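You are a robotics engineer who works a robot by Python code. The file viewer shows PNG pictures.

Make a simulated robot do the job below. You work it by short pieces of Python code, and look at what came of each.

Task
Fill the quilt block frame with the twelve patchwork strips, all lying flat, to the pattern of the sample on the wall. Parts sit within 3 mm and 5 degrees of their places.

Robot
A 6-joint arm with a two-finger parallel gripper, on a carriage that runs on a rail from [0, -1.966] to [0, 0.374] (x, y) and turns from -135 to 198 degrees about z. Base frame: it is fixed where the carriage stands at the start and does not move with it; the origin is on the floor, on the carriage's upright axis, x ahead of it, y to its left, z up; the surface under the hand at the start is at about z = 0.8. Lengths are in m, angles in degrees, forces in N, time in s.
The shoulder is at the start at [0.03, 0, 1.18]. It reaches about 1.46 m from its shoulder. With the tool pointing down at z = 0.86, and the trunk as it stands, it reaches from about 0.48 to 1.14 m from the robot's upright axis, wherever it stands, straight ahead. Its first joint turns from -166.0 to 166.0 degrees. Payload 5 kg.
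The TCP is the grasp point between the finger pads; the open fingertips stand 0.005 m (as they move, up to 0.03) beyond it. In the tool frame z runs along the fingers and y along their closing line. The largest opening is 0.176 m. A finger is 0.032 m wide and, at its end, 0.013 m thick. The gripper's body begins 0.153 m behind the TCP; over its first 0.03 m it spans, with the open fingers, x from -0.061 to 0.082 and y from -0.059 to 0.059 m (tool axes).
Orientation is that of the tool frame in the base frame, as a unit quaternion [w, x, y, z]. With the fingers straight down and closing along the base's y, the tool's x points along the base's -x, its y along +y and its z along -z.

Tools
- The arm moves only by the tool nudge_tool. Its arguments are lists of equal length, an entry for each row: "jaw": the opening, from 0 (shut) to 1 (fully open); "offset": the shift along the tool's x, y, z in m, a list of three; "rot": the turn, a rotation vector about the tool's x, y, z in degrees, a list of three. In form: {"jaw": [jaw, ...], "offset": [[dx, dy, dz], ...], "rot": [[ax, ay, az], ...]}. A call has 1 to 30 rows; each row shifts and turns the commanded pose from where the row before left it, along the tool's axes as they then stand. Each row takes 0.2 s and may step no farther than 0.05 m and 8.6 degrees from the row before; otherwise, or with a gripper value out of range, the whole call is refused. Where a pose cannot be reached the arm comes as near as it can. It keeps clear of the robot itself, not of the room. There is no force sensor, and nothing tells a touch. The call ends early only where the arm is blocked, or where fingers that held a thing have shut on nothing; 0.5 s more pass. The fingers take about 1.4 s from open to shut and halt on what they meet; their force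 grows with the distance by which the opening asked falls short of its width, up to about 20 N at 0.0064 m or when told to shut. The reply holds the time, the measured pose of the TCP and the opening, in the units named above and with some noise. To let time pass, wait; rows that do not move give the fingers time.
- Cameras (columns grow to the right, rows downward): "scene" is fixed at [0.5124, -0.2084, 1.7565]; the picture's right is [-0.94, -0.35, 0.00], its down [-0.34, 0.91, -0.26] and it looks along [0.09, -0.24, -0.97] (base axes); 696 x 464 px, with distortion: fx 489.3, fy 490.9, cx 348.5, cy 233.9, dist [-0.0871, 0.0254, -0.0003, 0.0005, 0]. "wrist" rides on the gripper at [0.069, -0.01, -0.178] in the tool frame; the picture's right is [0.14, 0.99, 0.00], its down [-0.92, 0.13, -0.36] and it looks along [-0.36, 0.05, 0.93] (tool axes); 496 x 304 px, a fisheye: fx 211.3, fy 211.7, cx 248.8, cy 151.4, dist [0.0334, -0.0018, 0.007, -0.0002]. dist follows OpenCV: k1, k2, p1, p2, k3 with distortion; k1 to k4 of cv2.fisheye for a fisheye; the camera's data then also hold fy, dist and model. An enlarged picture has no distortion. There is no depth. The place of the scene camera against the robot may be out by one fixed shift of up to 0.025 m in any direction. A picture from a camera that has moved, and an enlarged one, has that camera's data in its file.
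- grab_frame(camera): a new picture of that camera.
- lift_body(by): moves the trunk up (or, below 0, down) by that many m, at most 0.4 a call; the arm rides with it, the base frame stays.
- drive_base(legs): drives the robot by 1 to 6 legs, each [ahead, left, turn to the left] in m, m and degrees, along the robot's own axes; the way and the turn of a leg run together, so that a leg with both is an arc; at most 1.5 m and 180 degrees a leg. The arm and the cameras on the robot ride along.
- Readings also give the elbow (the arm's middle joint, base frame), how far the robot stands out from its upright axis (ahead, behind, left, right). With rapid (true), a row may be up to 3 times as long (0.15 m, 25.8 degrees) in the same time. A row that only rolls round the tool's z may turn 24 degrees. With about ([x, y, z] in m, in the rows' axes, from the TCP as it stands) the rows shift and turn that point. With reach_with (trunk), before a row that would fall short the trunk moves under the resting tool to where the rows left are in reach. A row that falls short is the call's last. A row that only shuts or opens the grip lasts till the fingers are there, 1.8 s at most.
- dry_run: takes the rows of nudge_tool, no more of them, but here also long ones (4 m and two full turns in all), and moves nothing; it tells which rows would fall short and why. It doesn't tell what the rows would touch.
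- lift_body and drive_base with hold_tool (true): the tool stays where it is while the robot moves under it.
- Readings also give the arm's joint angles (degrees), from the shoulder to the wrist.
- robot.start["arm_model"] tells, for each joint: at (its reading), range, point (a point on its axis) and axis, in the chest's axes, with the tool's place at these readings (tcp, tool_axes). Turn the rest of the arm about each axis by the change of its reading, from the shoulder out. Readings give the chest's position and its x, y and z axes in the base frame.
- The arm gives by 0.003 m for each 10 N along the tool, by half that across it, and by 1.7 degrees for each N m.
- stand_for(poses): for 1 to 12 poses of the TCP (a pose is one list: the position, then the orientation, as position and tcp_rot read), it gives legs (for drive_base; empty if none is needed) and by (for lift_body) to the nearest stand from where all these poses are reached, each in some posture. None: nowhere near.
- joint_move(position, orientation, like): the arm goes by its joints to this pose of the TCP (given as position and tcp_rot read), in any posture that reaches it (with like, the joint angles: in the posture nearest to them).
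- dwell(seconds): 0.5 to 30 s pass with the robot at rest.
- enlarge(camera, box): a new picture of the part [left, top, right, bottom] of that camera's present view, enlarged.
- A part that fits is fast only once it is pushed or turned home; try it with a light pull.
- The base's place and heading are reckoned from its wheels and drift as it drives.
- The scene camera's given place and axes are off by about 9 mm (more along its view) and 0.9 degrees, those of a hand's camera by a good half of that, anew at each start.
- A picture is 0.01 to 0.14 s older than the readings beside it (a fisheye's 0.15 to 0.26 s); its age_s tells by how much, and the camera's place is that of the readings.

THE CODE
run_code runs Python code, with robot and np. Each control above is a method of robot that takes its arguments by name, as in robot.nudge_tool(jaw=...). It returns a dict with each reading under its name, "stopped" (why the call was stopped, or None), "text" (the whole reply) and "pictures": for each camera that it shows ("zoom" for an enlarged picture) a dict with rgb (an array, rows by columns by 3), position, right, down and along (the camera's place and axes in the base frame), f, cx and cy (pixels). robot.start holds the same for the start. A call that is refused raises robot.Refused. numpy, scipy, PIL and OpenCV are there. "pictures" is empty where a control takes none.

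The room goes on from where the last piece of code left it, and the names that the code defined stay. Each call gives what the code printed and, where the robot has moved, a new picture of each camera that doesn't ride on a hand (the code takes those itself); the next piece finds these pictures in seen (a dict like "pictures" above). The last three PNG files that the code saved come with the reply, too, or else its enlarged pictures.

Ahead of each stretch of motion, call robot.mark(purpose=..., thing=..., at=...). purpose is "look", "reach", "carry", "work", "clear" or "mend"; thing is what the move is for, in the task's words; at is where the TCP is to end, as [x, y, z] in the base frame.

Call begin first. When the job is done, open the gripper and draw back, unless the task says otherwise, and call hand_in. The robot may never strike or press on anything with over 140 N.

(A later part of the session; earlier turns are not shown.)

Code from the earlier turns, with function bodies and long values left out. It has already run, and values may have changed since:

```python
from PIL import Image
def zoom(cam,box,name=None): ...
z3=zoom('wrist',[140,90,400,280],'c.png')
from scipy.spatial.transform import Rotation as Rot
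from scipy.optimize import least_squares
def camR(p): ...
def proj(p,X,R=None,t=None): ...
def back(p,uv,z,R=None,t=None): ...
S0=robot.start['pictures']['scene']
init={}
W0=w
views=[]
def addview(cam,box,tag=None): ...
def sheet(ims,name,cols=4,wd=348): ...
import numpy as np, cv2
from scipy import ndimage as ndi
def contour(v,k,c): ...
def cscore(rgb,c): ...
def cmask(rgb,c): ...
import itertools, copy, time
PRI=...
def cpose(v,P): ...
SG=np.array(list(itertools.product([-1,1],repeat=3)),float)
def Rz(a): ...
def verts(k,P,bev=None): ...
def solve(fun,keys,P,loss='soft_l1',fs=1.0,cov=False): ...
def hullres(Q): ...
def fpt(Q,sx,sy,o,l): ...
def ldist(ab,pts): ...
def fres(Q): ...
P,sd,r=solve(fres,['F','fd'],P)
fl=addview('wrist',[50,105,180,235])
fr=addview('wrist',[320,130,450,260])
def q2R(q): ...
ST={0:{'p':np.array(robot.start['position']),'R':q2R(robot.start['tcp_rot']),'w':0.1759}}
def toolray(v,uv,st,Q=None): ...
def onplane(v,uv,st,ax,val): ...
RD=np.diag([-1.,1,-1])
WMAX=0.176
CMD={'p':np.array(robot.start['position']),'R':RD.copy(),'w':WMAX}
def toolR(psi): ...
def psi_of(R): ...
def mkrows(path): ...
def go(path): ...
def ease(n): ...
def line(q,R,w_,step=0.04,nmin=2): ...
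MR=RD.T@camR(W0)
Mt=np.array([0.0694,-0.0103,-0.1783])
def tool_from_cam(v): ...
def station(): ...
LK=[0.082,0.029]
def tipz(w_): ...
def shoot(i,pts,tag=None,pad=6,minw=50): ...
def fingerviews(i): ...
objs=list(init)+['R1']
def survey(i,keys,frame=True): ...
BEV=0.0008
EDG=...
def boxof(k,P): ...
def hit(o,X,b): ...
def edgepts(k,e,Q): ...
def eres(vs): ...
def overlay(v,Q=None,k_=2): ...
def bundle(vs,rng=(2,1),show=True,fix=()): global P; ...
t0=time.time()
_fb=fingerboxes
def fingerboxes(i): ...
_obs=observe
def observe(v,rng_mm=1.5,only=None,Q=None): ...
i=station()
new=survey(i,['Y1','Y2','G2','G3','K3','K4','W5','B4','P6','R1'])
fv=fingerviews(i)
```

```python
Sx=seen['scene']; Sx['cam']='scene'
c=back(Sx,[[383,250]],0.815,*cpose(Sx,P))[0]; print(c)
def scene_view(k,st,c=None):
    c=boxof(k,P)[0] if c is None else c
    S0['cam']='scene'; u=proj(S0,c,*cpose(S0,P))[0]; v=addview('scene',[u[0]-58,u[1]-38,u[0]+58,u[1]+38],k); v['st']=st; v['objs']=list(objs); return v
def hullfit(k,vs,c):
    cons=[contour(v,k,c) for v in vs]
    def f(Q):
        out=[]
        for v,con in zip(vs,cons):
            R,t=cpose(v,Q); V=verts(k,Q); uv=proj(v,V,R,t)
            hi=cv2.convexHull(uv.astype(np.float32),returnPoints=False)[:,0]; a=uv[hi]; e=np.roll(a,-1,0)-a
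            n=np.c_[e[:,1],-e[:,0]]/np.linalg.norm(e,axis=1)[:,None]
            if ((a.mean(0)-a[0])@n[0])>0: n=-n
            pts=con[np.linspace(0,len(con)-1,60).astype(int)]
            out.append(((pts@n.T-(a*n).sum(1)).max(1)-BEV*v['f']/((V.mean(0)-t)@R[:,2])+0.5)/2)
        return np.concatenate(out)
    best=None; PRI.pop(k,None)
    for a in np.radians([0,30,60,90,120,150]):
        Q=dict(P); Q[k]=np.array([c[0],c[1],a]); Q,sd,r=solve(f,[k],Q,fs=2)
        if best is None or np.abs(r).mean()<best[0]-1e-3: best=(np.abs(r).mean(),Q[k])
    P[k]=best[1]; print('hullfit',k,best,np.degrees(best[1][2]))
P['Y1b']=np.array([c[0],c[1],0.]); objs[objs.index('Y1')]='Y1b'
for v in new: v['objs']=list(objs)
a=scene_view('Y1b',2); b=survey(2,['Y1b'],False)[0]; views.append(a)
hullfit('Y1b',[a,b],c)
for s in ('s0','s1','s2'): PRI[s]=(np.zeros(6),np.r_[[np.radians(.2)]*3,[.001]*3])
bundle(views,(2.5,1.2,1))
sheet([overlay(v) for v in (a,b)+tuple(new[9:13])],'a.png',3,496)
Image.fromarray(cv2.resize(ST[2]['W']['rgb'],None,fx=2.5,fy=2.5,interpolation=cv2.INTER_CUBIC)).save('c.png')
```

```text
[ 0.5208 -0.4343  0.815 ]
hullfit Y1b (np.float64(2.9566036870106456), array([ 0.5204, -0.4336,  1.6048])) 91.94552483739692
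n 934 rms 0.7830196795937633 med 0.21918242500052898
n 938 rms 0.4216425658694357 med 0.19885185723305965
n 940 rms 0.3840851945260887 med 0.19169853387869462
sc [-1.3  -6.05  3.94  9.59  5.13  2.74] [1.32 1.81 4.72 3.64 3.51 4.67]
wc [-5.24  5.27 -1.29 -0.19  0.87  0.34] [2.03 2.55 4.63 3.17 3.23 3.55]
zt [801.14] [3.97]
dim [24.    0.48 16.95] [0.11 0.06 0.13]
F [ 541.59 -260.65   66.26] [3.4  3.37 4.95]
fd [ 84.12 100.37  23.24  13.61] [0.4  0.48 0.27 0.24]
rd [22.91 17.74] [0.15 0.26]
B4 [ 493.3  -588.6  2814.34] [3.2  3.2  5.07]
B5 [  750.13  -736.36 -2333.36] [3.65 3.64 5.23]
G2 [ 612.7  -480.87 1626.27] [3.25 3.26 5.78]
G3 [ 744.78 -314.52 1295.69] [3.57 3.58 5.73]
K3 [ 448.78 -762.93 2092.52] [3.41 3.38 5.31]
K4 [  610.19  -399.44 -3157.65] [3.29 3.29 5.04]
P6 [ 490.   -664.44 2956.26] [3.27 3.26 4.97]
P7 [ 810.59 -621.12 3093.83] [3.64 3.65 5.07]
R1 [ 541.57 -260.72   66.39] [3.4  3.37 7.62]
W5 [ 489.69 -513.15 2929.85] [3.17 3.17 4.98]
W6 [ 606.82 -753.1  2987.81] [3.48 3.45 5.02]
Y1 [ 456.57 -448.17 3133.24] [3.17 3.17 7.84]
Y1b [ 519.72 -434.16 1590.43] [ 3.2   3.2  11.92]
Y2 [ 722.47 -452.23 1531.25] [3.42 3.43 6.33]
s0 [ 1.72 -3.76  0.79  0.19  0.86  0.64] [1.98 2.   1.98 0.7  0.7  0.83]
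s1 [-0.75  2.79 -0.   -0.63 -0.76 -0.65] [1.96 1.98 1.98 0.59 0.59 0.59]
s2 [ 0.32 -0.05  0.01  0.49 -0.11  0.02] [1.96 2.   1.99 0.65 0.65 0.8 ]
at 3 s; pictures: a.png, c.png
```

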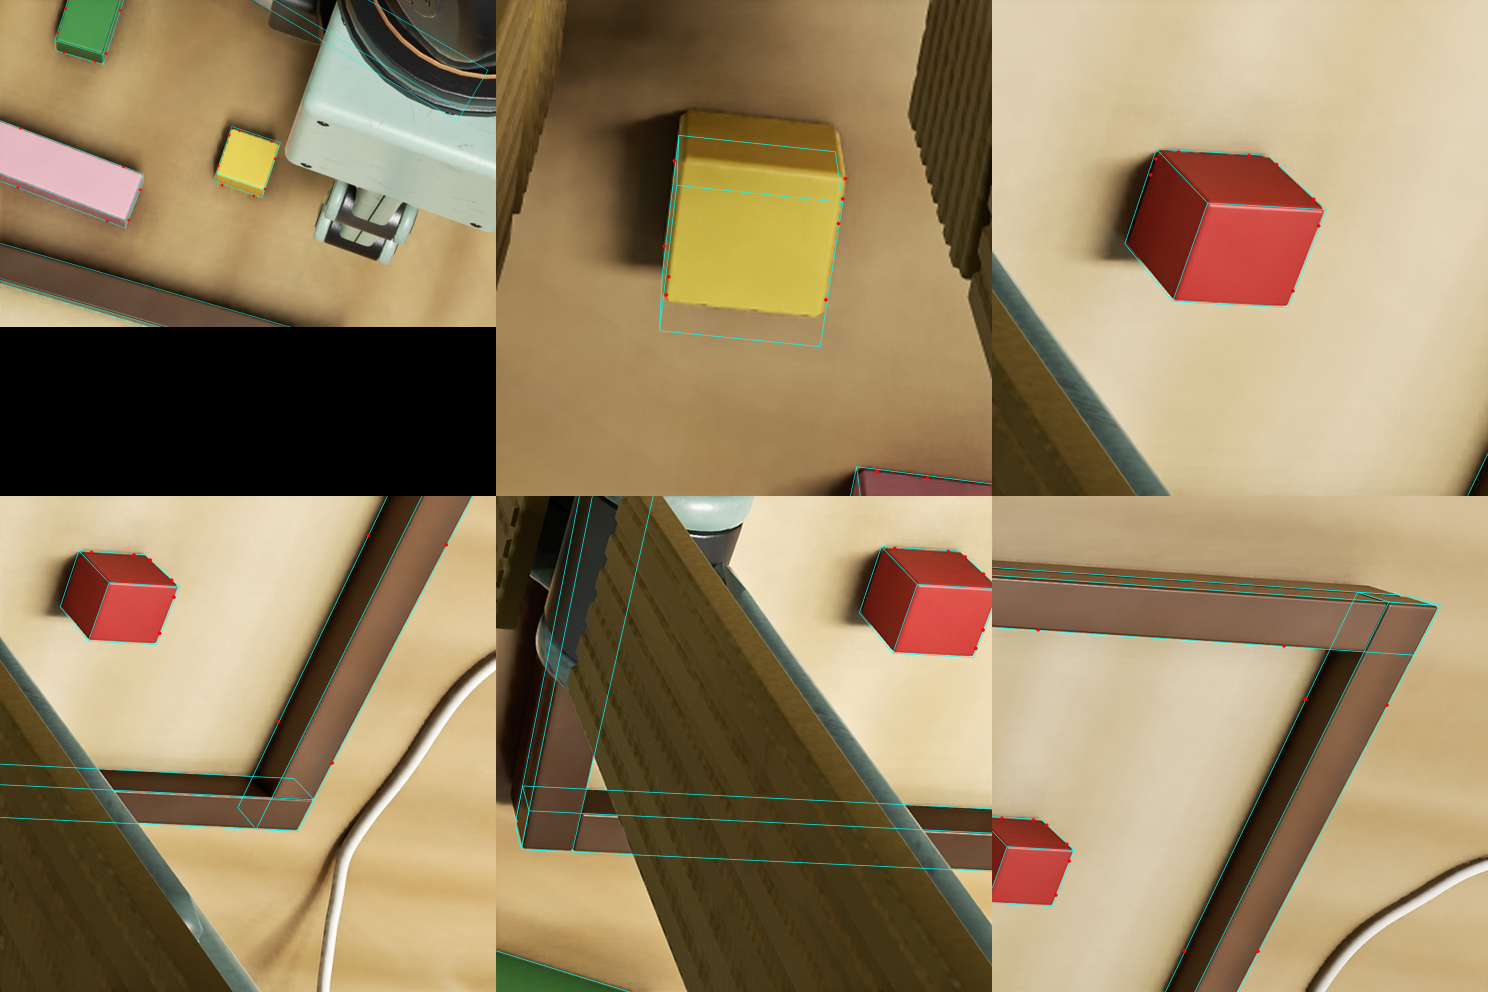

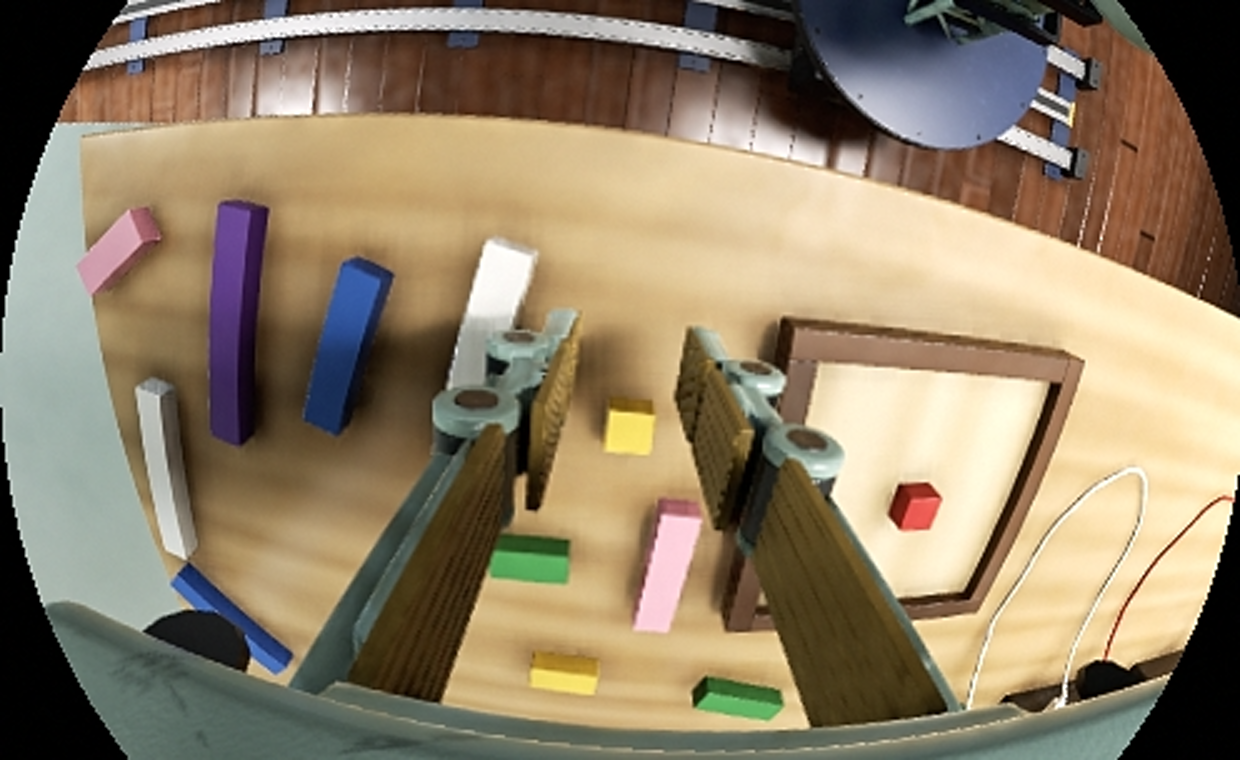

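```python
def record(r):
    i=max(ST)+1; ST[i]={'p':np.array(r['position']),'R':q2R(r['tcp_rot']),'w':r['grip_width'],'cmd':dict(CMD),'r':{k:v for k,v in r.items() if k!='pictures'}}
    print('st',i,'t',r['time'],'err mm',((ST[i]['p']-CMD['p'])*1e3).round(2),'rot err',Rot.from_matrix(ST[i]['R']@CMD['R'].T).as_rotvec(degrees=True).round(2),'w',r['grip_width'])
b2=shoot(2,verts('Y1b',P)); b2['objs']=list(objs)
for v in views:
    if v['st']==2: v['objs']=[k for k in v['objs'] if k!='Y1b']
record(robot.dwell(seconds=0.5)); i=station()
a=scene_view('Y1b',i); views.append(a)
new=survey(i,['Y1b','Y2','G2','G3','K3','K4','W5','B4','P6','R1','W6']); fv=fingerviews(i)
PRI['s3']=PRI['s2']
bundle(views,(2.5,1))
sheet([overlay(v) for v in (b2,a,new[0])],'a.png',3,496)
for s in (2,3):
    R,t=cpose(ST[s]['W'],P); print(t,Rot.from_matrix(R).as_rotvec(degrees=True))
```

```text
st 3 t 4.0 err mm [ 0.5  0.7 -0.6] rot err [ 0.23 -0.    0.27] w 0.0423
 cam-derived tool err mm [ 0.09  2.42 -0.88] rot [ 0.25 -0.14  0.28]
n 1102 rms 0.5940249169091185 med 0.19373226629378254
n 1136 rms 0.34521532685963147 med 0.17627655251113444
sc [-1.03 -6.16  3.59  9.69  5.5   2.65] [1.2  1.73 4.56 3.58 3.45 4.5 ]
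wc [-5.62  5.44 -1.66 -0.23  0.81  0.32] [1.77 2.35 4.48 3.16 3.22 3.55]
zt [801.14] [3.87]
dim [24.    0.48 16.96] [0.1  0.05 0.11]
F [ 541.48 -260.57   66.72] [3.36 3.31 4.78]
fd [ 84.14 100.39  23.17  13.48] [0.35 0.42 0.24 0.19]
rd [22.92 17.7 ] [0.13 0.19]
B4 [ 493.31 -588.57 2814.25] [3.19 3.18 4.86]
B5 [  750.21  -736.28 -2333.  ] [3.57 3.58 5.06]
G2 [ 612.67 -480.79 1626.47] [3.22 3.24 5.55]
G3 [ 744.68 -314.37 1296.44] [3.47 3.51 5.58]
K3 [ 448.88 -762.95 2092.87] [3.4  3.34 5.06]
K4 [  610.13  -399.34 -3157.44] [3.25 3.26 4.85]
P6 [ 490.03 -664.4  2956.68] [3.26 3.24 4.79]
P7 [ 810.65 -620.97 3094.17] [3.53 3.6  4.91]
R1 [ 541.45 -260.6    66.98] [3.36 3.31 6.87]
W5 [ 489.66 -513.11 2930.37] [3.16 3.16 4.81]
W6 [ 606.91 -753.05 2987.99] [3.45 3.4  4.83]
Y1 [ 456.52 -448.14 3133.49] [3.16 3.16 7.76]
Y1b [ 523.04 -432.52 1588.63] [3.18 3.18 8.64]
Y2 [ 722.44 -452.1  1532.31] [3.34 3.4  6.15]
s0 [ 1.49 -3.47  0.75  0.14  0.91  0.64] [1.75 1.77 1.73 0.67 0.66 0.82]
s1 [-0.97  3.07  0.03 -0.69 -0.72 -0.66] [1.73 1.75 1.73 0.51 0.51 0.52]
s2 [ 0.22  0.03  0.12  0.41 -0.13 -0.04] [1.71 1.77 1.73 0.54 0.54 0.62]
s3 [ 0.58 -0.75  0.    0.19 -0.07  0.08] [1.71 1.75 1.73 0.54 0.54 0.62]
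[ 0.3946 -0.4566  1.0522] [108.0247 123.854   24.0568]
[ 0.3942 -0.4567  1.0522] [108.0018 123.8411  24.1613]
at 4 s; pictures: scene, a.png
```

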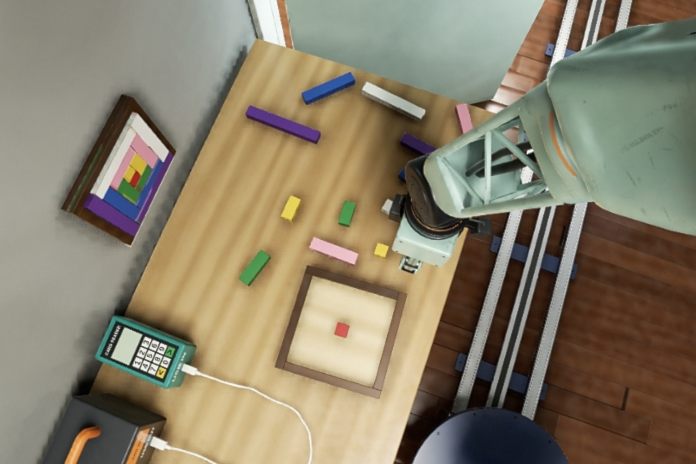

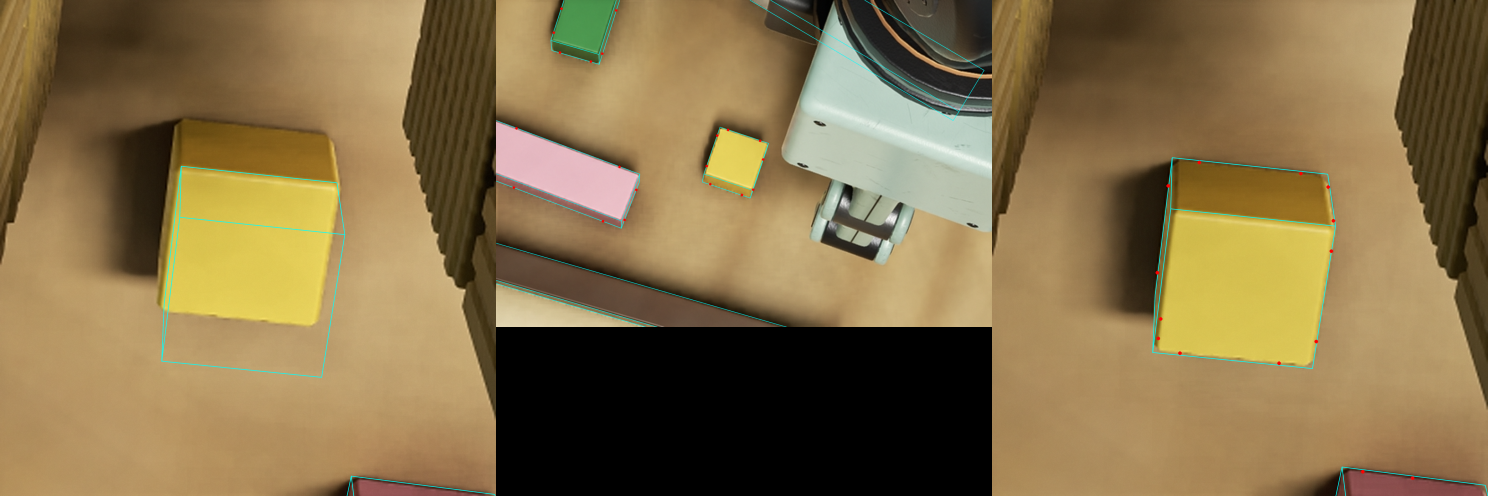

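```python
def finger_overlay(v,i,k_=2):
    im=cv2.resize(v['rgb'],None,fx=k_,fy=k_,interpolation=cv2.INTER_CUBIC)
    return im
for n,i in (('a.png',1),('b.png',3)):
    Image.fromarray(np.hstack([cv2.resize(v['rgb'],None,fx=1.5,fy=1.5,interpolation=cv2.INTER_CUBIC) for v in ST[i]['fv']])).save(n)
    print([(v['f'],v['rgb'].shape) for v in ST[i]['fv']])
```

```text
[(1409.2, (496, 496, 3)), (1377.3, (496, 496, 3))]
[(1488.0, (496, 496, 3)), (1460.0, (496, 496, 3))]
at 4 s; pictures: a.png, b.png
```

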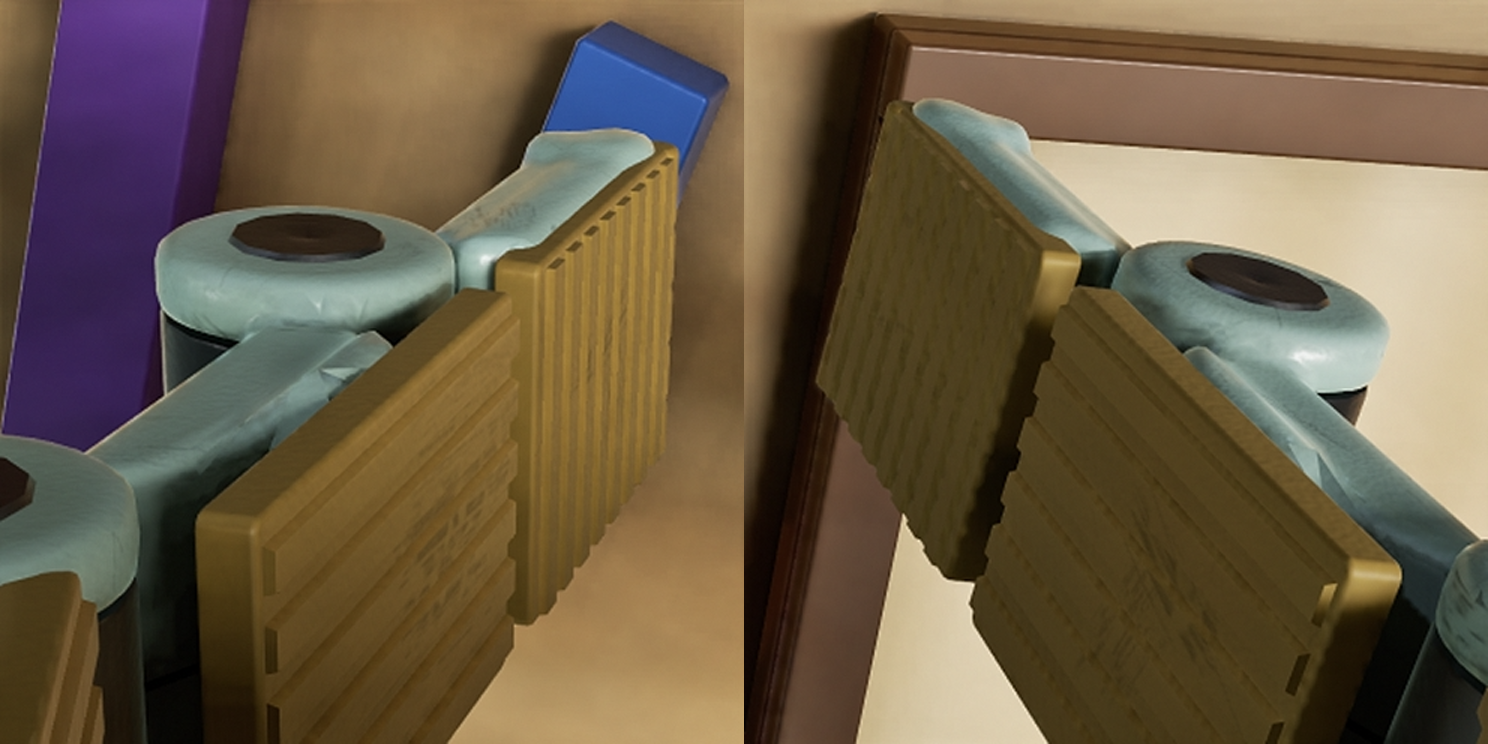

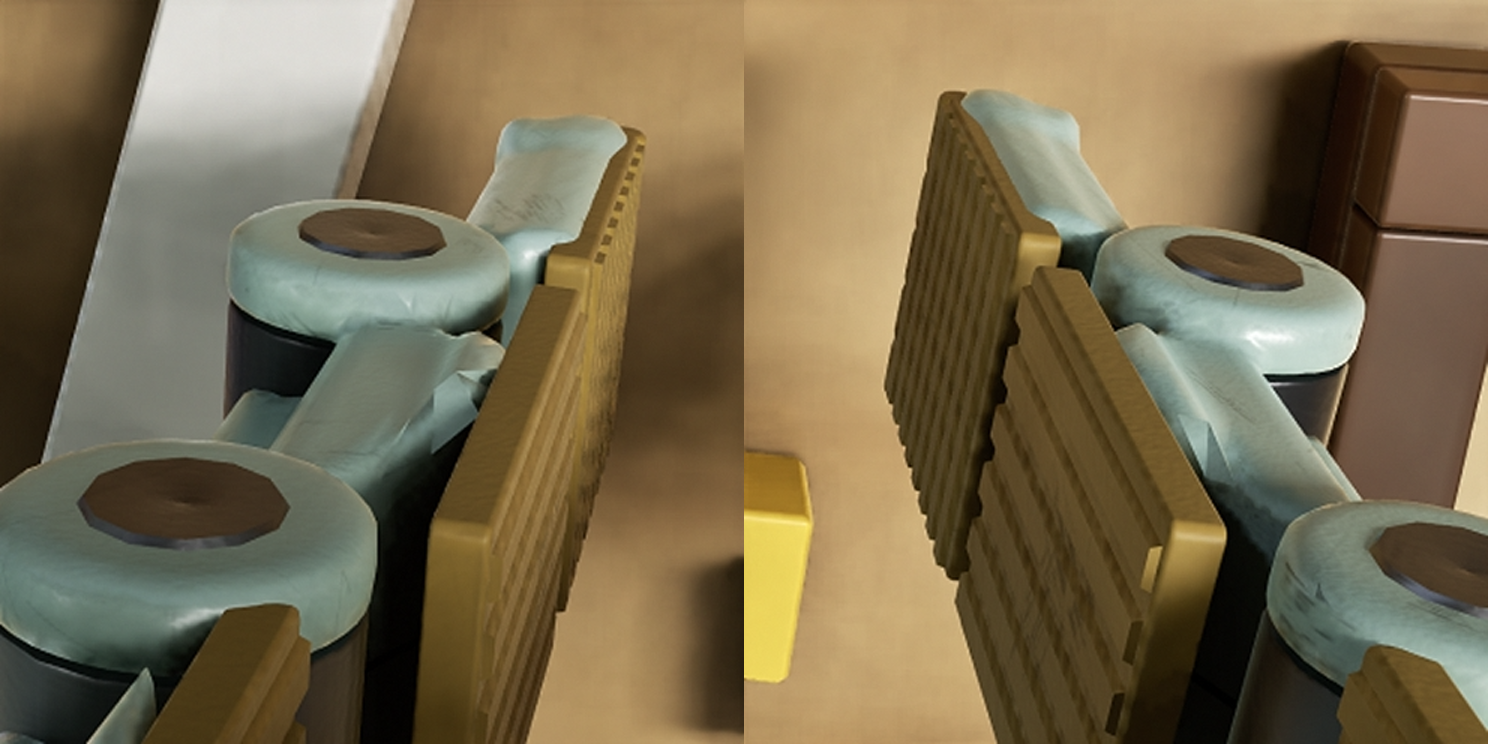

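```python
FP=[(0,0,2,{'d1':(646,281),'d2':(310,422),'tn':(889,236),'tf':(893,386),'bn':(772,293),'bf':(783,475)}),
(0,1,2,{'d1':(326,287),'d2':(614,474),'tn':(113,195),'tf':(72,320),'bn':(226,272),'bf':(170,421)}),
(1,0,1.5,{'d1':(309,233),'tn':(678,147),'tf':(665,455),'bn':(541,264),'bf':(530,624)}),
(1,1,1.5,{'d1':(514,278),'tn':(145,102),'tf':(72,382),'bn':(299,255),'bf':(204,578)}),
(3,0,1.5,{'d1':(374,229),'d2':(187,497),'tn':(646,133),'bn':(590,263),'bf':(565,611)}),
(3,1,1.5,{'d1':(490,259),'tn':(197,94),'tf':(140,397),'bn':(280,240),'bf':(207,577)})]
G={'m':np.zeros(6),'d1':np.array([.017,.015,-.048]),'d2':np.array([.017,.015,-.097]),'t':np.array([.015,.0003]),'b':np.array([.015,.0007,-.042]),'tz':np.array([.025,.029]),'w':np.array([.1759,.1141,.0423])}
PRI['m']=(P['wc']*[1,1,0,0,0,0],np.r_[.003,.003,.008,.004,.004,.004]); PRI['w']=(G['w'].copy(),np.array([.0002,.001,.0002]))
def ffun(Q):
    o=[]; R=MR@cv2.Rodrigues(Q['m'][:3])[0]; t=Mt+MR@Q['m'][3:]
    for i,sd_,k,d in FP:
        j={0:0,1:1,3:2}[i]; tz=[.005,*Q['tz']][j]; g=2*sd_-1
        L={'d1':Q['d1'],'d2':Q['d2'],'tn':[*Q['t'],-.0005],'tf':[-Q['t'][0],Q['t'][1],-.001],'bn':Q['b'],'bf':Q['b']*[-1,1,1]}
        for n,uv in d.items():
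            x,y,z=L[n]; o.append((proj(ST[i]['fv'][sd_],np.array([x,g*(Q['w'][j]/2+y),tz+z]),R,t)[0]-((np.array(uv)+.5)/k-.5))/(1 if n[0]=='d' else 2)*(2 if i==0 else 1))
    return np.concatenate(o)
G,sd,r=solve(ffun,list(G),G,fs=2)
for k in G: print(k,(G[k]*1e3).round(2),sd[k].round(2))
print(r.std(), 'cam in tool',Mt+MR@G['m'][3:], 'model tz',tipz(.1141),tipz(.0423))
```

```text
m [-3.89  8.69  2.47 -4.13 -1.79  2.65] [2.61 1.58 0.49 0.33 0.52 0.69]
d1 [ 16.94  18.09 -43.69] [0.2  0.23 0.59]
d2 [ 16.56  19.52 -93.52] [0.28 0.27 0.58]
t [15.79 -0.02] [0.12 0.23]
b [ 15.54   1.78 -40.37] [0.11 0.21 0.45]
tz [23.99 30.1 ] [0.29 0.28]
w [175.91 114.16  42.29] [0.2  0.28 0.2 ]
0.9381489157375736 cam in tool [ 0.0695 -0.0145 -0.1752] model tz 0.02510586803329961 0.029676044092740363
at 4 s; pictures: none, as the robot has not moved
```

```python
s=least_squares(lambda x:[1e3*(.005+np.sqrt(x[0]**2-(w_/2-x[1])**2)-np.sqrt(x[0]**2-(.088-x[1])**2)-z) for w_,z in zip(G['w'][1:],G['tz'])],[.1,.022]); LK[:]=s.x; print(LK,[round(tipz(n*.024-.001),4) for n in range(1,8)])
P['wc']=G['m'].copy(); PRI['wc']=(G['m'].copy(),np.ones(6)*1e-6)
# carry the existing edge points over to the new mount
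ks=sorted({b['k'] for v in views for b in v['obs'] if b['k'][0]!='F'})
P,sd,r=solve(eres(views),['sc','zt','dim','F','fd','rd']+ks+['s0','s1','s2','s3'],P,fs=3)
bundle(views,(1,),fix=('wc',))
def tool(i,Q=None):
    Q=P if Q is None else Q; e=Q['s%d'%i]; return ST[i]['p']+e[3:],cv2.Rodrigues(e[:3])[0]@ST[i]['R']
for i in (1,2,3):
    p,R=tool(i); print(i,(p-ST[i]['cmd']['p'])*1e3,Rot.from_matrix(R@ST[i]['cmd']['R'].T).as_rotvec(degrees=True))
print('table far edge',back(S0,[[255,40],[132,300]],.8,*cpose(S0,P)))
for uv in ([122,94],[62,208],[176,150],[131,246],[133,112],[90,195]):
    R,t=cpose(S0,P); d=back(S0,[uv],.8,R,t)[0]-t; print(uv,[ (t+d*(x-t[0])/d[0]).round(3) for x in (.92,.95,.98)])
print(back(z3,[[197,386],[286,392],[197,402],[294,409]],1.0))
```

```text
[np.float64(0.09574710150788847), np.float64(0.023344004399157094)] [np.float64(0.0294), np.float64(0.0301), np.float64(0.0294), np.float64(0.027), np.float64(0.023), np.float64(0.0171), np.float64(0.0089)]
n 1150 rms 0.377777085475148 med 0.17747638711682098
sc [-1.37 -5.1   6.05 11.21  2.99  6.51] [1.18 1.22 1.64 1.52 1.27 2.67]
zt [797.83] [1.44]
dim [24.    0.49 16.99] [0.1  0.05 0.1 ]
F [ 540.65 -264.22   64.03] [0.94 1.07 1.82]
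fd [ 84.2  100.38  23.29  13.53] [0.35 0.42 0.24 0.2 ]
rd [22.95 17.75] [0.13 0.21]
B4 [ 491.61 -592.19 2811.9 ] [0.74 0.64 2.05]
B5 [  748.11  -740.5  -2335.55] [1.67 1.23 2.5 ]
G2 [ 611.27 -484.68 1623.65] [1.1  0.59 3.36]
G3 [ 743.76 -318.54 1293.61] [1.62 1.01 3.22]
K3 [ 446.73 -766.45 2090.52] [0.77 1.2  2.47]
K4 [  608.96  -403.21 -3160.06] [1.1  0.69 2.01]
P6 [ 488.13 -668.01 2954.27] [0.77 0.86 1.91]
P7 [ 808.84 -625.37 3091.57] [1.87 0.96 2.28]
R1 [ 540.64 -264.28   64.83] [0.94 1.07 5.53]
W5 [ 488.16 -516.71 2927.8 ] [0.71 0.52 1.92]
W6 [ 604.78 -756.92 2985.55] [1.18 1.19 2.02]
Y1 [ 455.19 -451.64 3131.  ] [0.62 0.54 6.38]
Y1b [ 521.77 -436.18 1586.56] [0.81 0.58 7.47]
Y2 [ 721.14 -456.26 1529.49] [1.51 0.71 3.77]
s0 [-2.32 -5.78  0.95 -0.06  0.97  0.62] [0.72 0.78 1.69 0.59 0.61 0.81]
s1 [-4.87  0.88  0.24 -0.65 -0.71 -0.66] [0.58 0.65 1.69 0.51 0.51 0.52]
s2 [-3.79 -2.17  0.23  0.49 -0.15 -0.01] [0.43 0.59 1.7  0.52 0.53 0.62]
s3 [-3.44 -2.85  0.11  0.28 -0.09  0.11] [0.4  0.54 1.69 0.52 0.53 0.62]
1 [0.0954 1.742  0.286 ] [-0.2095  0.2676  0.1807]
2 [ 0.641   2.2609 -0.9097] [ 0.009  -0.2572  0.2728]
3 [ 0.3641  2.326  -0.7649] [ 0.0548 -0.3073  0.2858]
table far edge [[ 0.9535 -0.8058  0.8   ]
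 [ 0.9514 -0.1749  0.8   ]]
[122, 94] [array([ 0.92 , -0.437,  1.167]), array([ 0.95 , -0.453,  1.125]), array([ 0.98 , -0.469,  1.083])]
[62, 208] [array([ 0.92 , -0.263,  1.165]), array([ 0.95 , -0.266,  1.124]), array([ 0.98 , -0.27 ,  1.082])]
[176, 150] [array([ 0.92 , -0.448,  0.961]), array([ 0.95 , -0.465,  0.904]), array([ 0.98 , -0.482,  0.848])]
[131, 246] [array([ 0.92 , -0.263,  0.956]), array([ 0.95 , -0.267,  0.899]), array([ 0.98 , -0.27 ,  0.842])]
[133, 112] [array([ 0.92 , -0.432,  1.125]), array([ 0.95 , -0.448,  1.08 ]), array([ 0.98 , -0.463,  1.036])]
[90, 195] [array([ 0.92 , -0.297,  1.124]), array([ 0.95 , -0.303,  1.08 ]), array([ 0.98 , -0.309,  1.035])]
[[ 0.7478 -0.5     1.    ]
 [ 0.7423 -0.3689  1.    ]
 [ 0.7825 -0.4951  1.    ]
 [ 0.7777 -0.3477  1.    ]]
at 4 s; pictures: none, as the robot has not moved
```

```python
def traj(wps,rad=0.03,vmax=0.22,acc=0.25,v0=0.015,v1=0.012):
    # wps: [x,y,z,psi,w,tiltx,tilty]; rounded corners, eased speed
    M=CMD['R']@RD; ps=CMD.get('psi',psi_of(CMD['R'])); tl=Rot.from_matrix(M@Rz(-np.radians(ps))).as_rotvec(degrees=True)
    W_=[np.r_[CMD['p'],ps,CMD['w'],tl[:2]]]
    for q in wps: W_.append(np.r_[q,W_[-1][len(q):]])
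    pts=[W_[0]]
    for a,b,c in zip(W_,W_[1:],W_[2:]):
        la,lc=np.linalg.norm((b-a)[:3]),np.linalg.norm((c-b)[:3]); A=b+(a-b)*min(.5,rad/la); C=b+(c-b)*min(.5,rad/lc)
        pts+=list(np.linspace(pts[-1],A,40)[1:]); pts+=[(1-t)**2*A+2*t*(1-t)*b+t*t*C for t in np.linspace(0,1,30)[1:]]
    pts+=list(np.linspace(pts[-1],W_[-1],40)[1:]); pts=np.array(pts)
    d=np.diff(pts,axis=0); ds=np.linalg.norm(d[:,:3],axis=1)+1e-9
    v=np.minimum(np.minimum(vmax,ds/(abs(d[:,3])/41+1e-12)),ds/(abs(d[:,4])/.11+1e-12)); v[0]=min(v[0],v0); v[-1]=min(v[-1],v1)
    for j in range(1,len(v)): v[j]=min(v[j],np.sqrt(v[j-1]**2+2*acc*ds[j]))
    rem=np.cumsum(ds[::-1])[::-1]
    for j in range(len(v)-2,-1,-1): v[j]=min(v[j],np.sqrt(v[j+1]**2+2*(acc if rem[j]>.02 else acc*.35)*ds[j]))
    T=np.r_[0,np.cumsum(ds/v)]; n=int(np.ceil(T[-1]/.2)); ts=np.linspace(0,T[-1],n+1)[1:]
    o=np.array([np.interp(ts,T,pts[:,j]) for j in range(7)]).T
    return [(q[:3],Rot.from_rotvec([q[5],q[6],0],degrees=True).as_matrix()@toolR(q[3]),q[4]) for q in o]
def jaw(w_): return go([(CMD['p'],CMD['R'],w_)])
# frame cells: fx = row (up on the sample = +x), fy = -col ; axis: long axis in the frame ; out: outward direction
SLOT={'Y1':(1,0,90,(1,0)),'Y2':(.5,-1,0,(0,-1)),'G2':(-1,-.5,90,(-1,0)),'G3':(0,1,0,(0,1)),'K3':(2,0,90,(1,0)),'K4':(.5,-2,0,(0,-1)),'B4':(-2,-.5,90,(-1,0)),'B5':(0,2,0,(0,1)),
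'W5':(3,0,90,(1,0)),'W6':(.5,-3,0,(0,-1)),'P6':(-3,-.5,90,(-1,0)),'P7':(0,3,0,(0,1))}
def slot(k):
    fx,fy,ax,o=SLOT[k[:2]]; R=Rz(P['F'][2])[:2,:2]
    return P['F'][:2]+R@[fx*.024,fy*.024],np.degrees(P['F'][2])+ax,R@np.array(o,float)
def armerr(i):
    p,R=tool(i); return p-ST[i]['cmd']['p'],Rot.from_matrix(R@ST[i]['cmd']['R'].T).as_rotvec(degrees=True)
_st=station
def station():
    i=_st(); PRI['s%d'%i]=(np.r_[-.003,-.002,0,0,0,0],np.r_[[np.radians(.25)]*3,[.001]*3]); return i
ep,er=armerr(3)
g=np.r_[P['Y1b'][:2]+[.0055,0],P['zt'][0]+.0175-.010+tipz(.023)]-ep; ps=np.degrees(P['Y1b'][2])-90-er[2]
robot.mark(purpose='reach',thing='small yellow patchwork strip',at=g.tolist())
go(traj([[g[0],g[1],.872,ps,.042],[*g,ps,.042]]))
i=station(); new=survey(i,['Y1b','K4','W5','B4','R1','G2']); 
def localize(i,vs,extra=(),rng=(3,1.5,1)):
    global P
    for g_ in rng:
        for v in vs: observe(v,g_)
        for k in extra: PRI[k]=(P[k].copy(),np.array([.01,.01,.1,.01,.05,.05])[:len(P[k])])
        P,sd,r=solve(eres(vs),['s%d'%i]+list(extra),P,'cauchy',1.5)
    ep,er=armerr(i); cnt={}
    for v in vs:
        for b in v['obs']: cnt[b['k']]=cnt.get(b['k'],0)+1
    print(' loc n',len(r),'rms %.2f'%r.std(),'arm err',(ep*1e3).round(2),er.round(2),'sd',sd['s%d'%i].round(2),cnt)
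    for k in extra: print('  ',k,(P[k]*1e3).round(2),sd[k].round(2))
localize(i,new,['Y1b'])
p,R=tool(i); print('piece in tool',(boxof('Y1b',P)[0]-p)@R*1e3)
sheet([overlay(v) for v in new[:6]],'a.png',3,496)
```

```text
st 4 t 5.8 stopped None pos [ 0.5275 -0.438   0.834 ] err mm [ 0.6   0.5  -1.49] rot err [ 0.12 -0.11  0.18] w 0.0423 cmd w 0.042 psi 0.8
 cam-derived tool err mm [ 0.11  1.06 -2.51] rot [ 0.17 -0.12  0.15]
 loc n 140 rms 0.34 arm err [0.1  1.91 0.88] [-0.1  -0.35  0.18] sd [0.44 0.85 0.29 0.06 0.07 0.06] {'Y1b': 8, 'K4': 4, 'B4': 10, 'W5': 5, 'P6': 2, 'R1': 28, 'FL': 5, 'F0': 2, 'F1': 2, 'F3': 2, 'F2': 2}
   Y1b [ 521.93 -436.2  1580.62] [0.1  0.11 8.87]
piece in tool [ 5.2554  0.5259 30.0071]
at 6 s; pictures: scene, a.png
```

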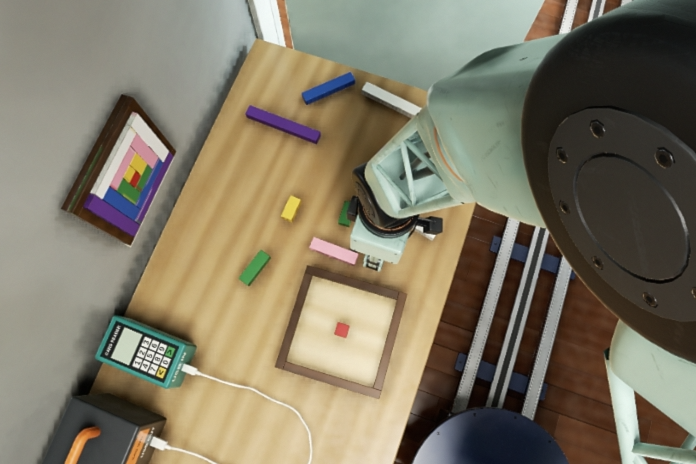

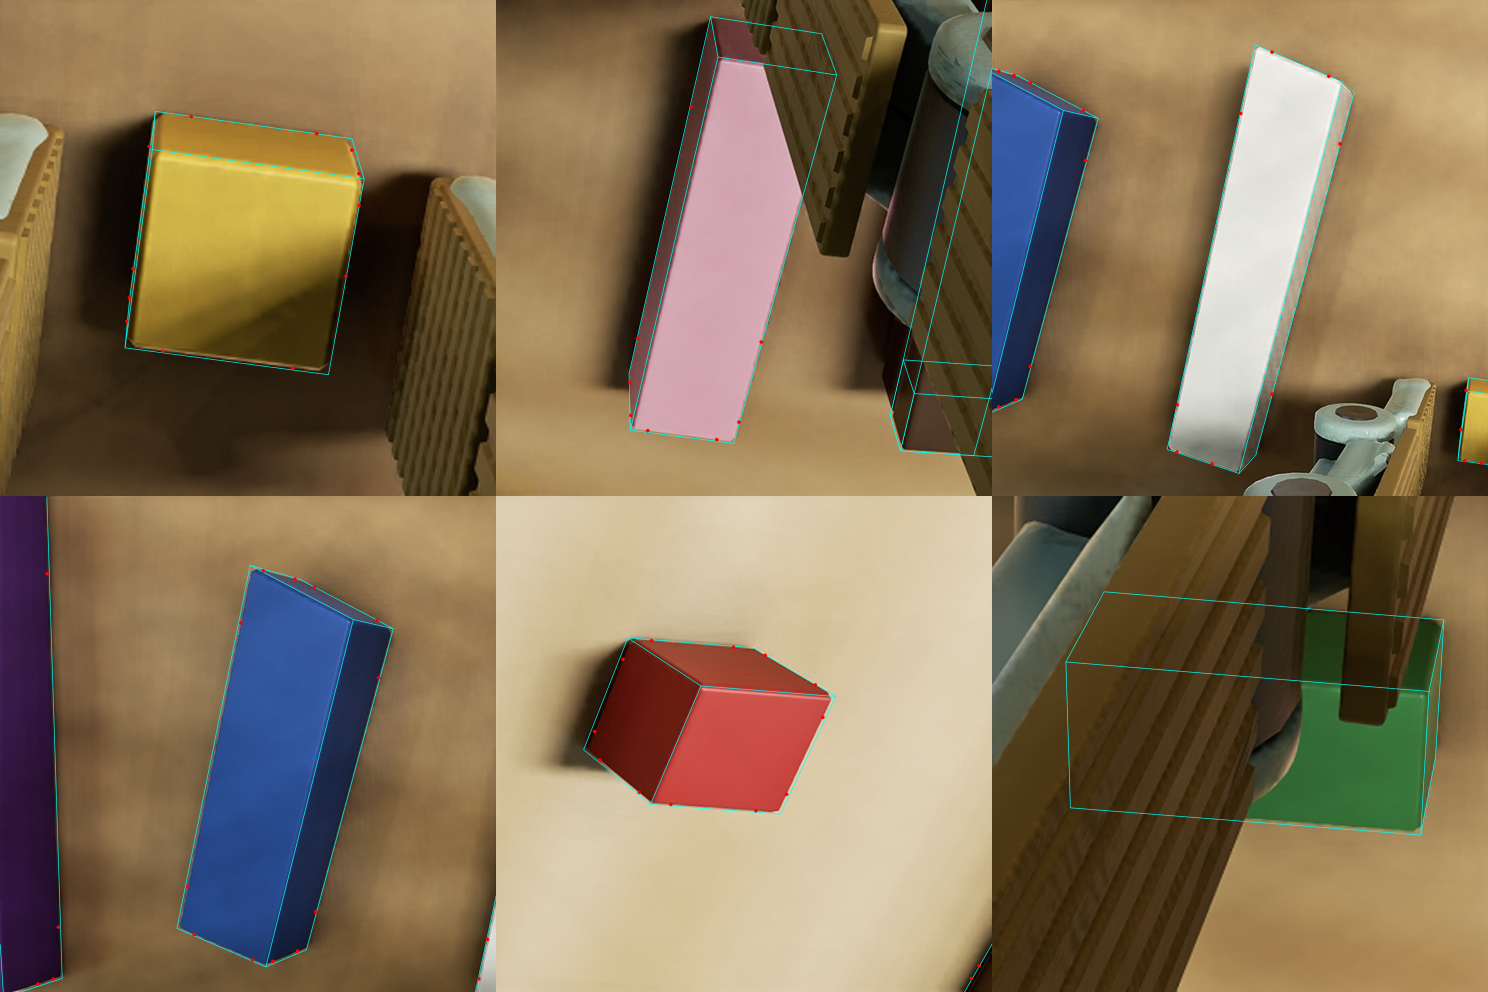

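```python
jaw(0.0175)
i=station(); objs[objs.index('Y1b')]='Y1c'; P['Y1c']=P['Y1b'].copy()
new=survey(i,['Y1c','K4','W5','B4','R1','G2']); localize(i,new,['Y1c'])
p,R=tool(i); print('piece in tool',(boxof('Y1c',P)[0]-p)@R*1e3)
sheet([overlay(v) for v in new[:3]],'a.png',3,496)
```

```text
st 5 t 7.1 stopped None pos [ 0.5274 -0.4379  0.8345] err mm [ 0.5   0.6  -0.99] rot err [ 0.12 -0.11  0.18] w 0.0235 cmd w 0.0175 psi 0.8
 cam-derived tool err mm [-0.09  1.08 -2.08] rot [ 0.15 -0.15  0.14]
 loc n 132 rms 0.98 arm err [-0.03  1.81 -1.4 ] [-0.12 -0.41  0.16] sd [0.44 0.84 0.29 0.06 0.07 0.06] {'Y1c': 5, 'K4': 3, 'B4': 9, 'W5': 6, 'P6': 2, 'R1': 27, 'F0': 2, 'FL': 4, 'F1': 2, 'F3': 2, 'F2': 4}
   Y1c [ 522.28 -435.86 1586.34] [ 0.1   0.18 12.12]
piece in tool [ 4.7891  0.9603 27.729 ]
at 7 s; pictures: scene, a.png
```

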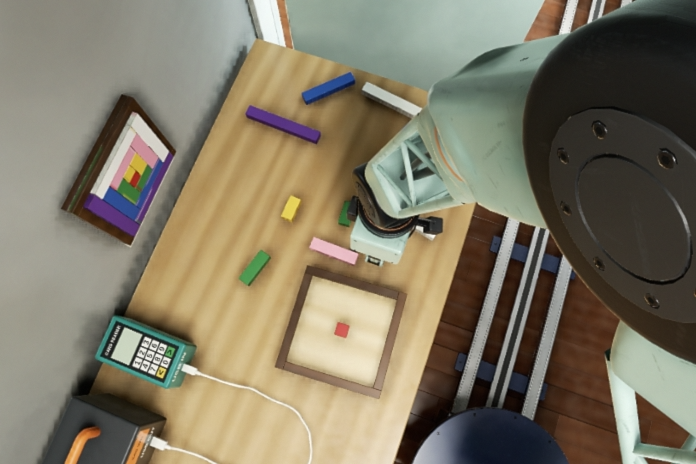

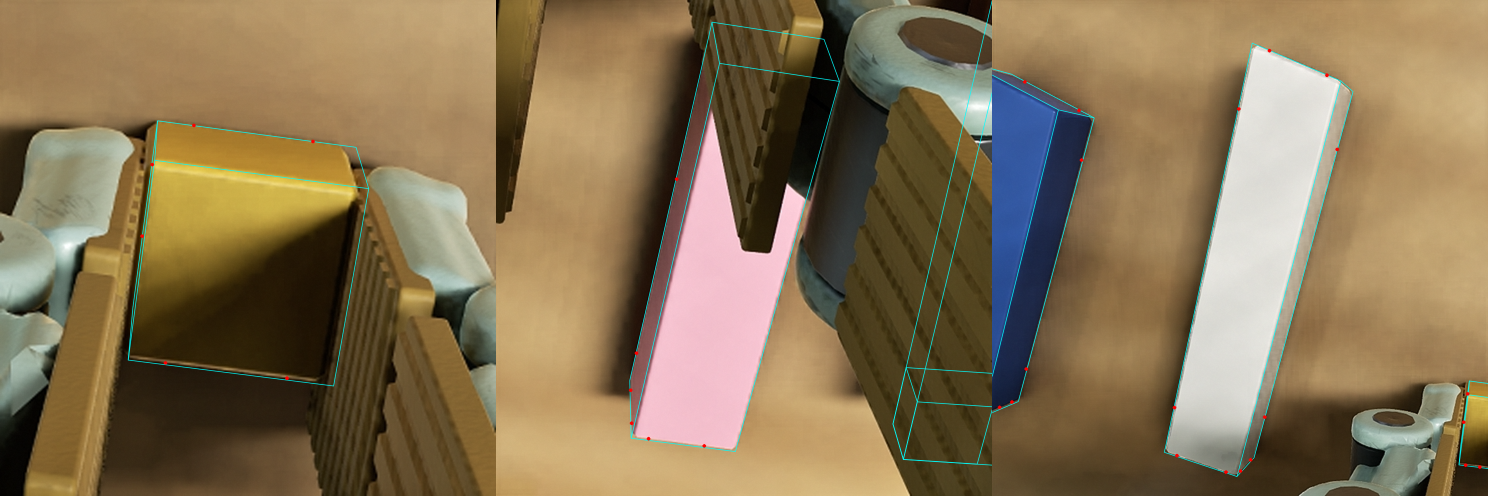

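```python
views[:]=[v for v in views if v['st']!=4]
for v in views:
    if v['st']==5: v['objs']=[k for k in v['objs'] if k!='Y1c']; v['obs']=[b for b in v['obs'] if b['k']!='Y1c']
_bx=boxof
HB=np.array([[0,1,0],[1,0,0],[0,0,-1.]])   # piece axes in tool: long axis = tool y, up = -tool z
def boxof(k,P):
    if '@' not in k: return _bx(k,P)
    u,c,h=P['dim']; q=P[k]; p,R=tool(int(k.split('@')[1]),P)
    return p+R@q[:3],R@cv2.Rodrigues(q[3:])[0]@HB,np.array([int(k[1])*u-c,u-c,h])/2
def hold(path,n=1): return path+[path[-1]]*n
def localize(i,vs,extra=(),rng=(3,1.5,1)):
    global P
    for k in extra: PRI[k]=(P[k].copy(),np.array([.002,.0001,.0003,.002,.01,.02]) if '@' in k else np.array([.003,.003,.05]))
    for g_ in rng:
        for v in vs: observe(v,g_)
        P,sd,r=solve(eres(vs),['s%d'%i]+list(extra),P,'cauchy',1.5)
    ep,er=armerr(i); cnt={}
    for v in vs:
        for b in v['obs']: cnt[b['k']]=cnt.get(b['k'],0)+1
    print(' loc n',len(r),'rms %.2f'%r.std(),'arm err',(ep*1e3).round(2),er.round(2),'sd',sd['s%d'%i].round(2),cnt)
    for k in extra: print('  ',k,(P[k]*1e3).round(2),sd[k].round(2))
def inframe(k):
    c,R,s=boxof(k,P); xy,a,o=slot(k); d=(c[:2]-xy)@Rz(P['F'][2])[:2,:2]
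    da=(np.degrees(np.arctan2(R[1,0],R[0,0]))-a+45)%90-45
    return d*1e3,da,(c[2]-s[2]-P['zt'][0]-P['fd'][3])*1e3
objs.remove('Y1c'); HAND=np.array([.0048,0,.0277,0,0,0])
ep,er=armerr(5); xy,a,o=slot('Y1'); ZF=P['zt'][0]+P['fd'][3]
ps=a-90; tgt=np.r_[xy+o*.002,ZF+.0085+.022]-toolR(ps)@HAND[:3]-ep
robot.mark(purpose='carry',thing='small yellow patchwork strip',at=(tgt-[0,0,.022]).tolist())
c=CMD['p']; zc=tgt[2]+.02
go(hold(traj([[c[0],c[1],zc],[tgt[0],tgt[1],zc,ps-er[2]],[*tgt]],rad=.025)))
i=station(); hk='Y1@%d'%i; P[hk]=HAND.copy(); objs.append(hk)
new=survey(i,[hk,'R1','K4','G3','W5']); localize(i,new,[hk]); print(inframe(hk))
sheet([overlay(v) for v in new],'a.png',3,496)
```

```text
st 6 t 9.9 stopped None pos [ 0.5713 -0.2637  0.8706] err mm [-0.11  0.35 -0.35] rot err [0.23 0.01 0.04] w 0.0235 cmd w 0.0175 psi 3.55
 cam-derived tool err mm [ 1.28  1.75 -0.96] rot [ 0.41  0.02 -0.02]
 loc n 130 rms 0.55 arm err [0.43 1.75 0.15] [ 0.22 -0.27  0.02] sd [0.58 0.96 0.3  0.08 0.06 0.1 ] {'R1': 22, 'Y1@6': 7, 'G2': 3, 'K4': 7, 'F3': 3, 'B4': 5, 'W5': 6, 'F0': 2, 'FL': 6, 'F1': 2, 'F2': 2}
   Y1@6 [ 4.97 -0.   27.5   0.04 13.15 -2.52] [0.1  0.1  0.29 2.   8.17 6.69]
(array([2.4166, 0.0248]), np.float64(-0.001366264091544167), np.float64(23.721700676112732))
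at 10 s; pictures: scene, a.png
```

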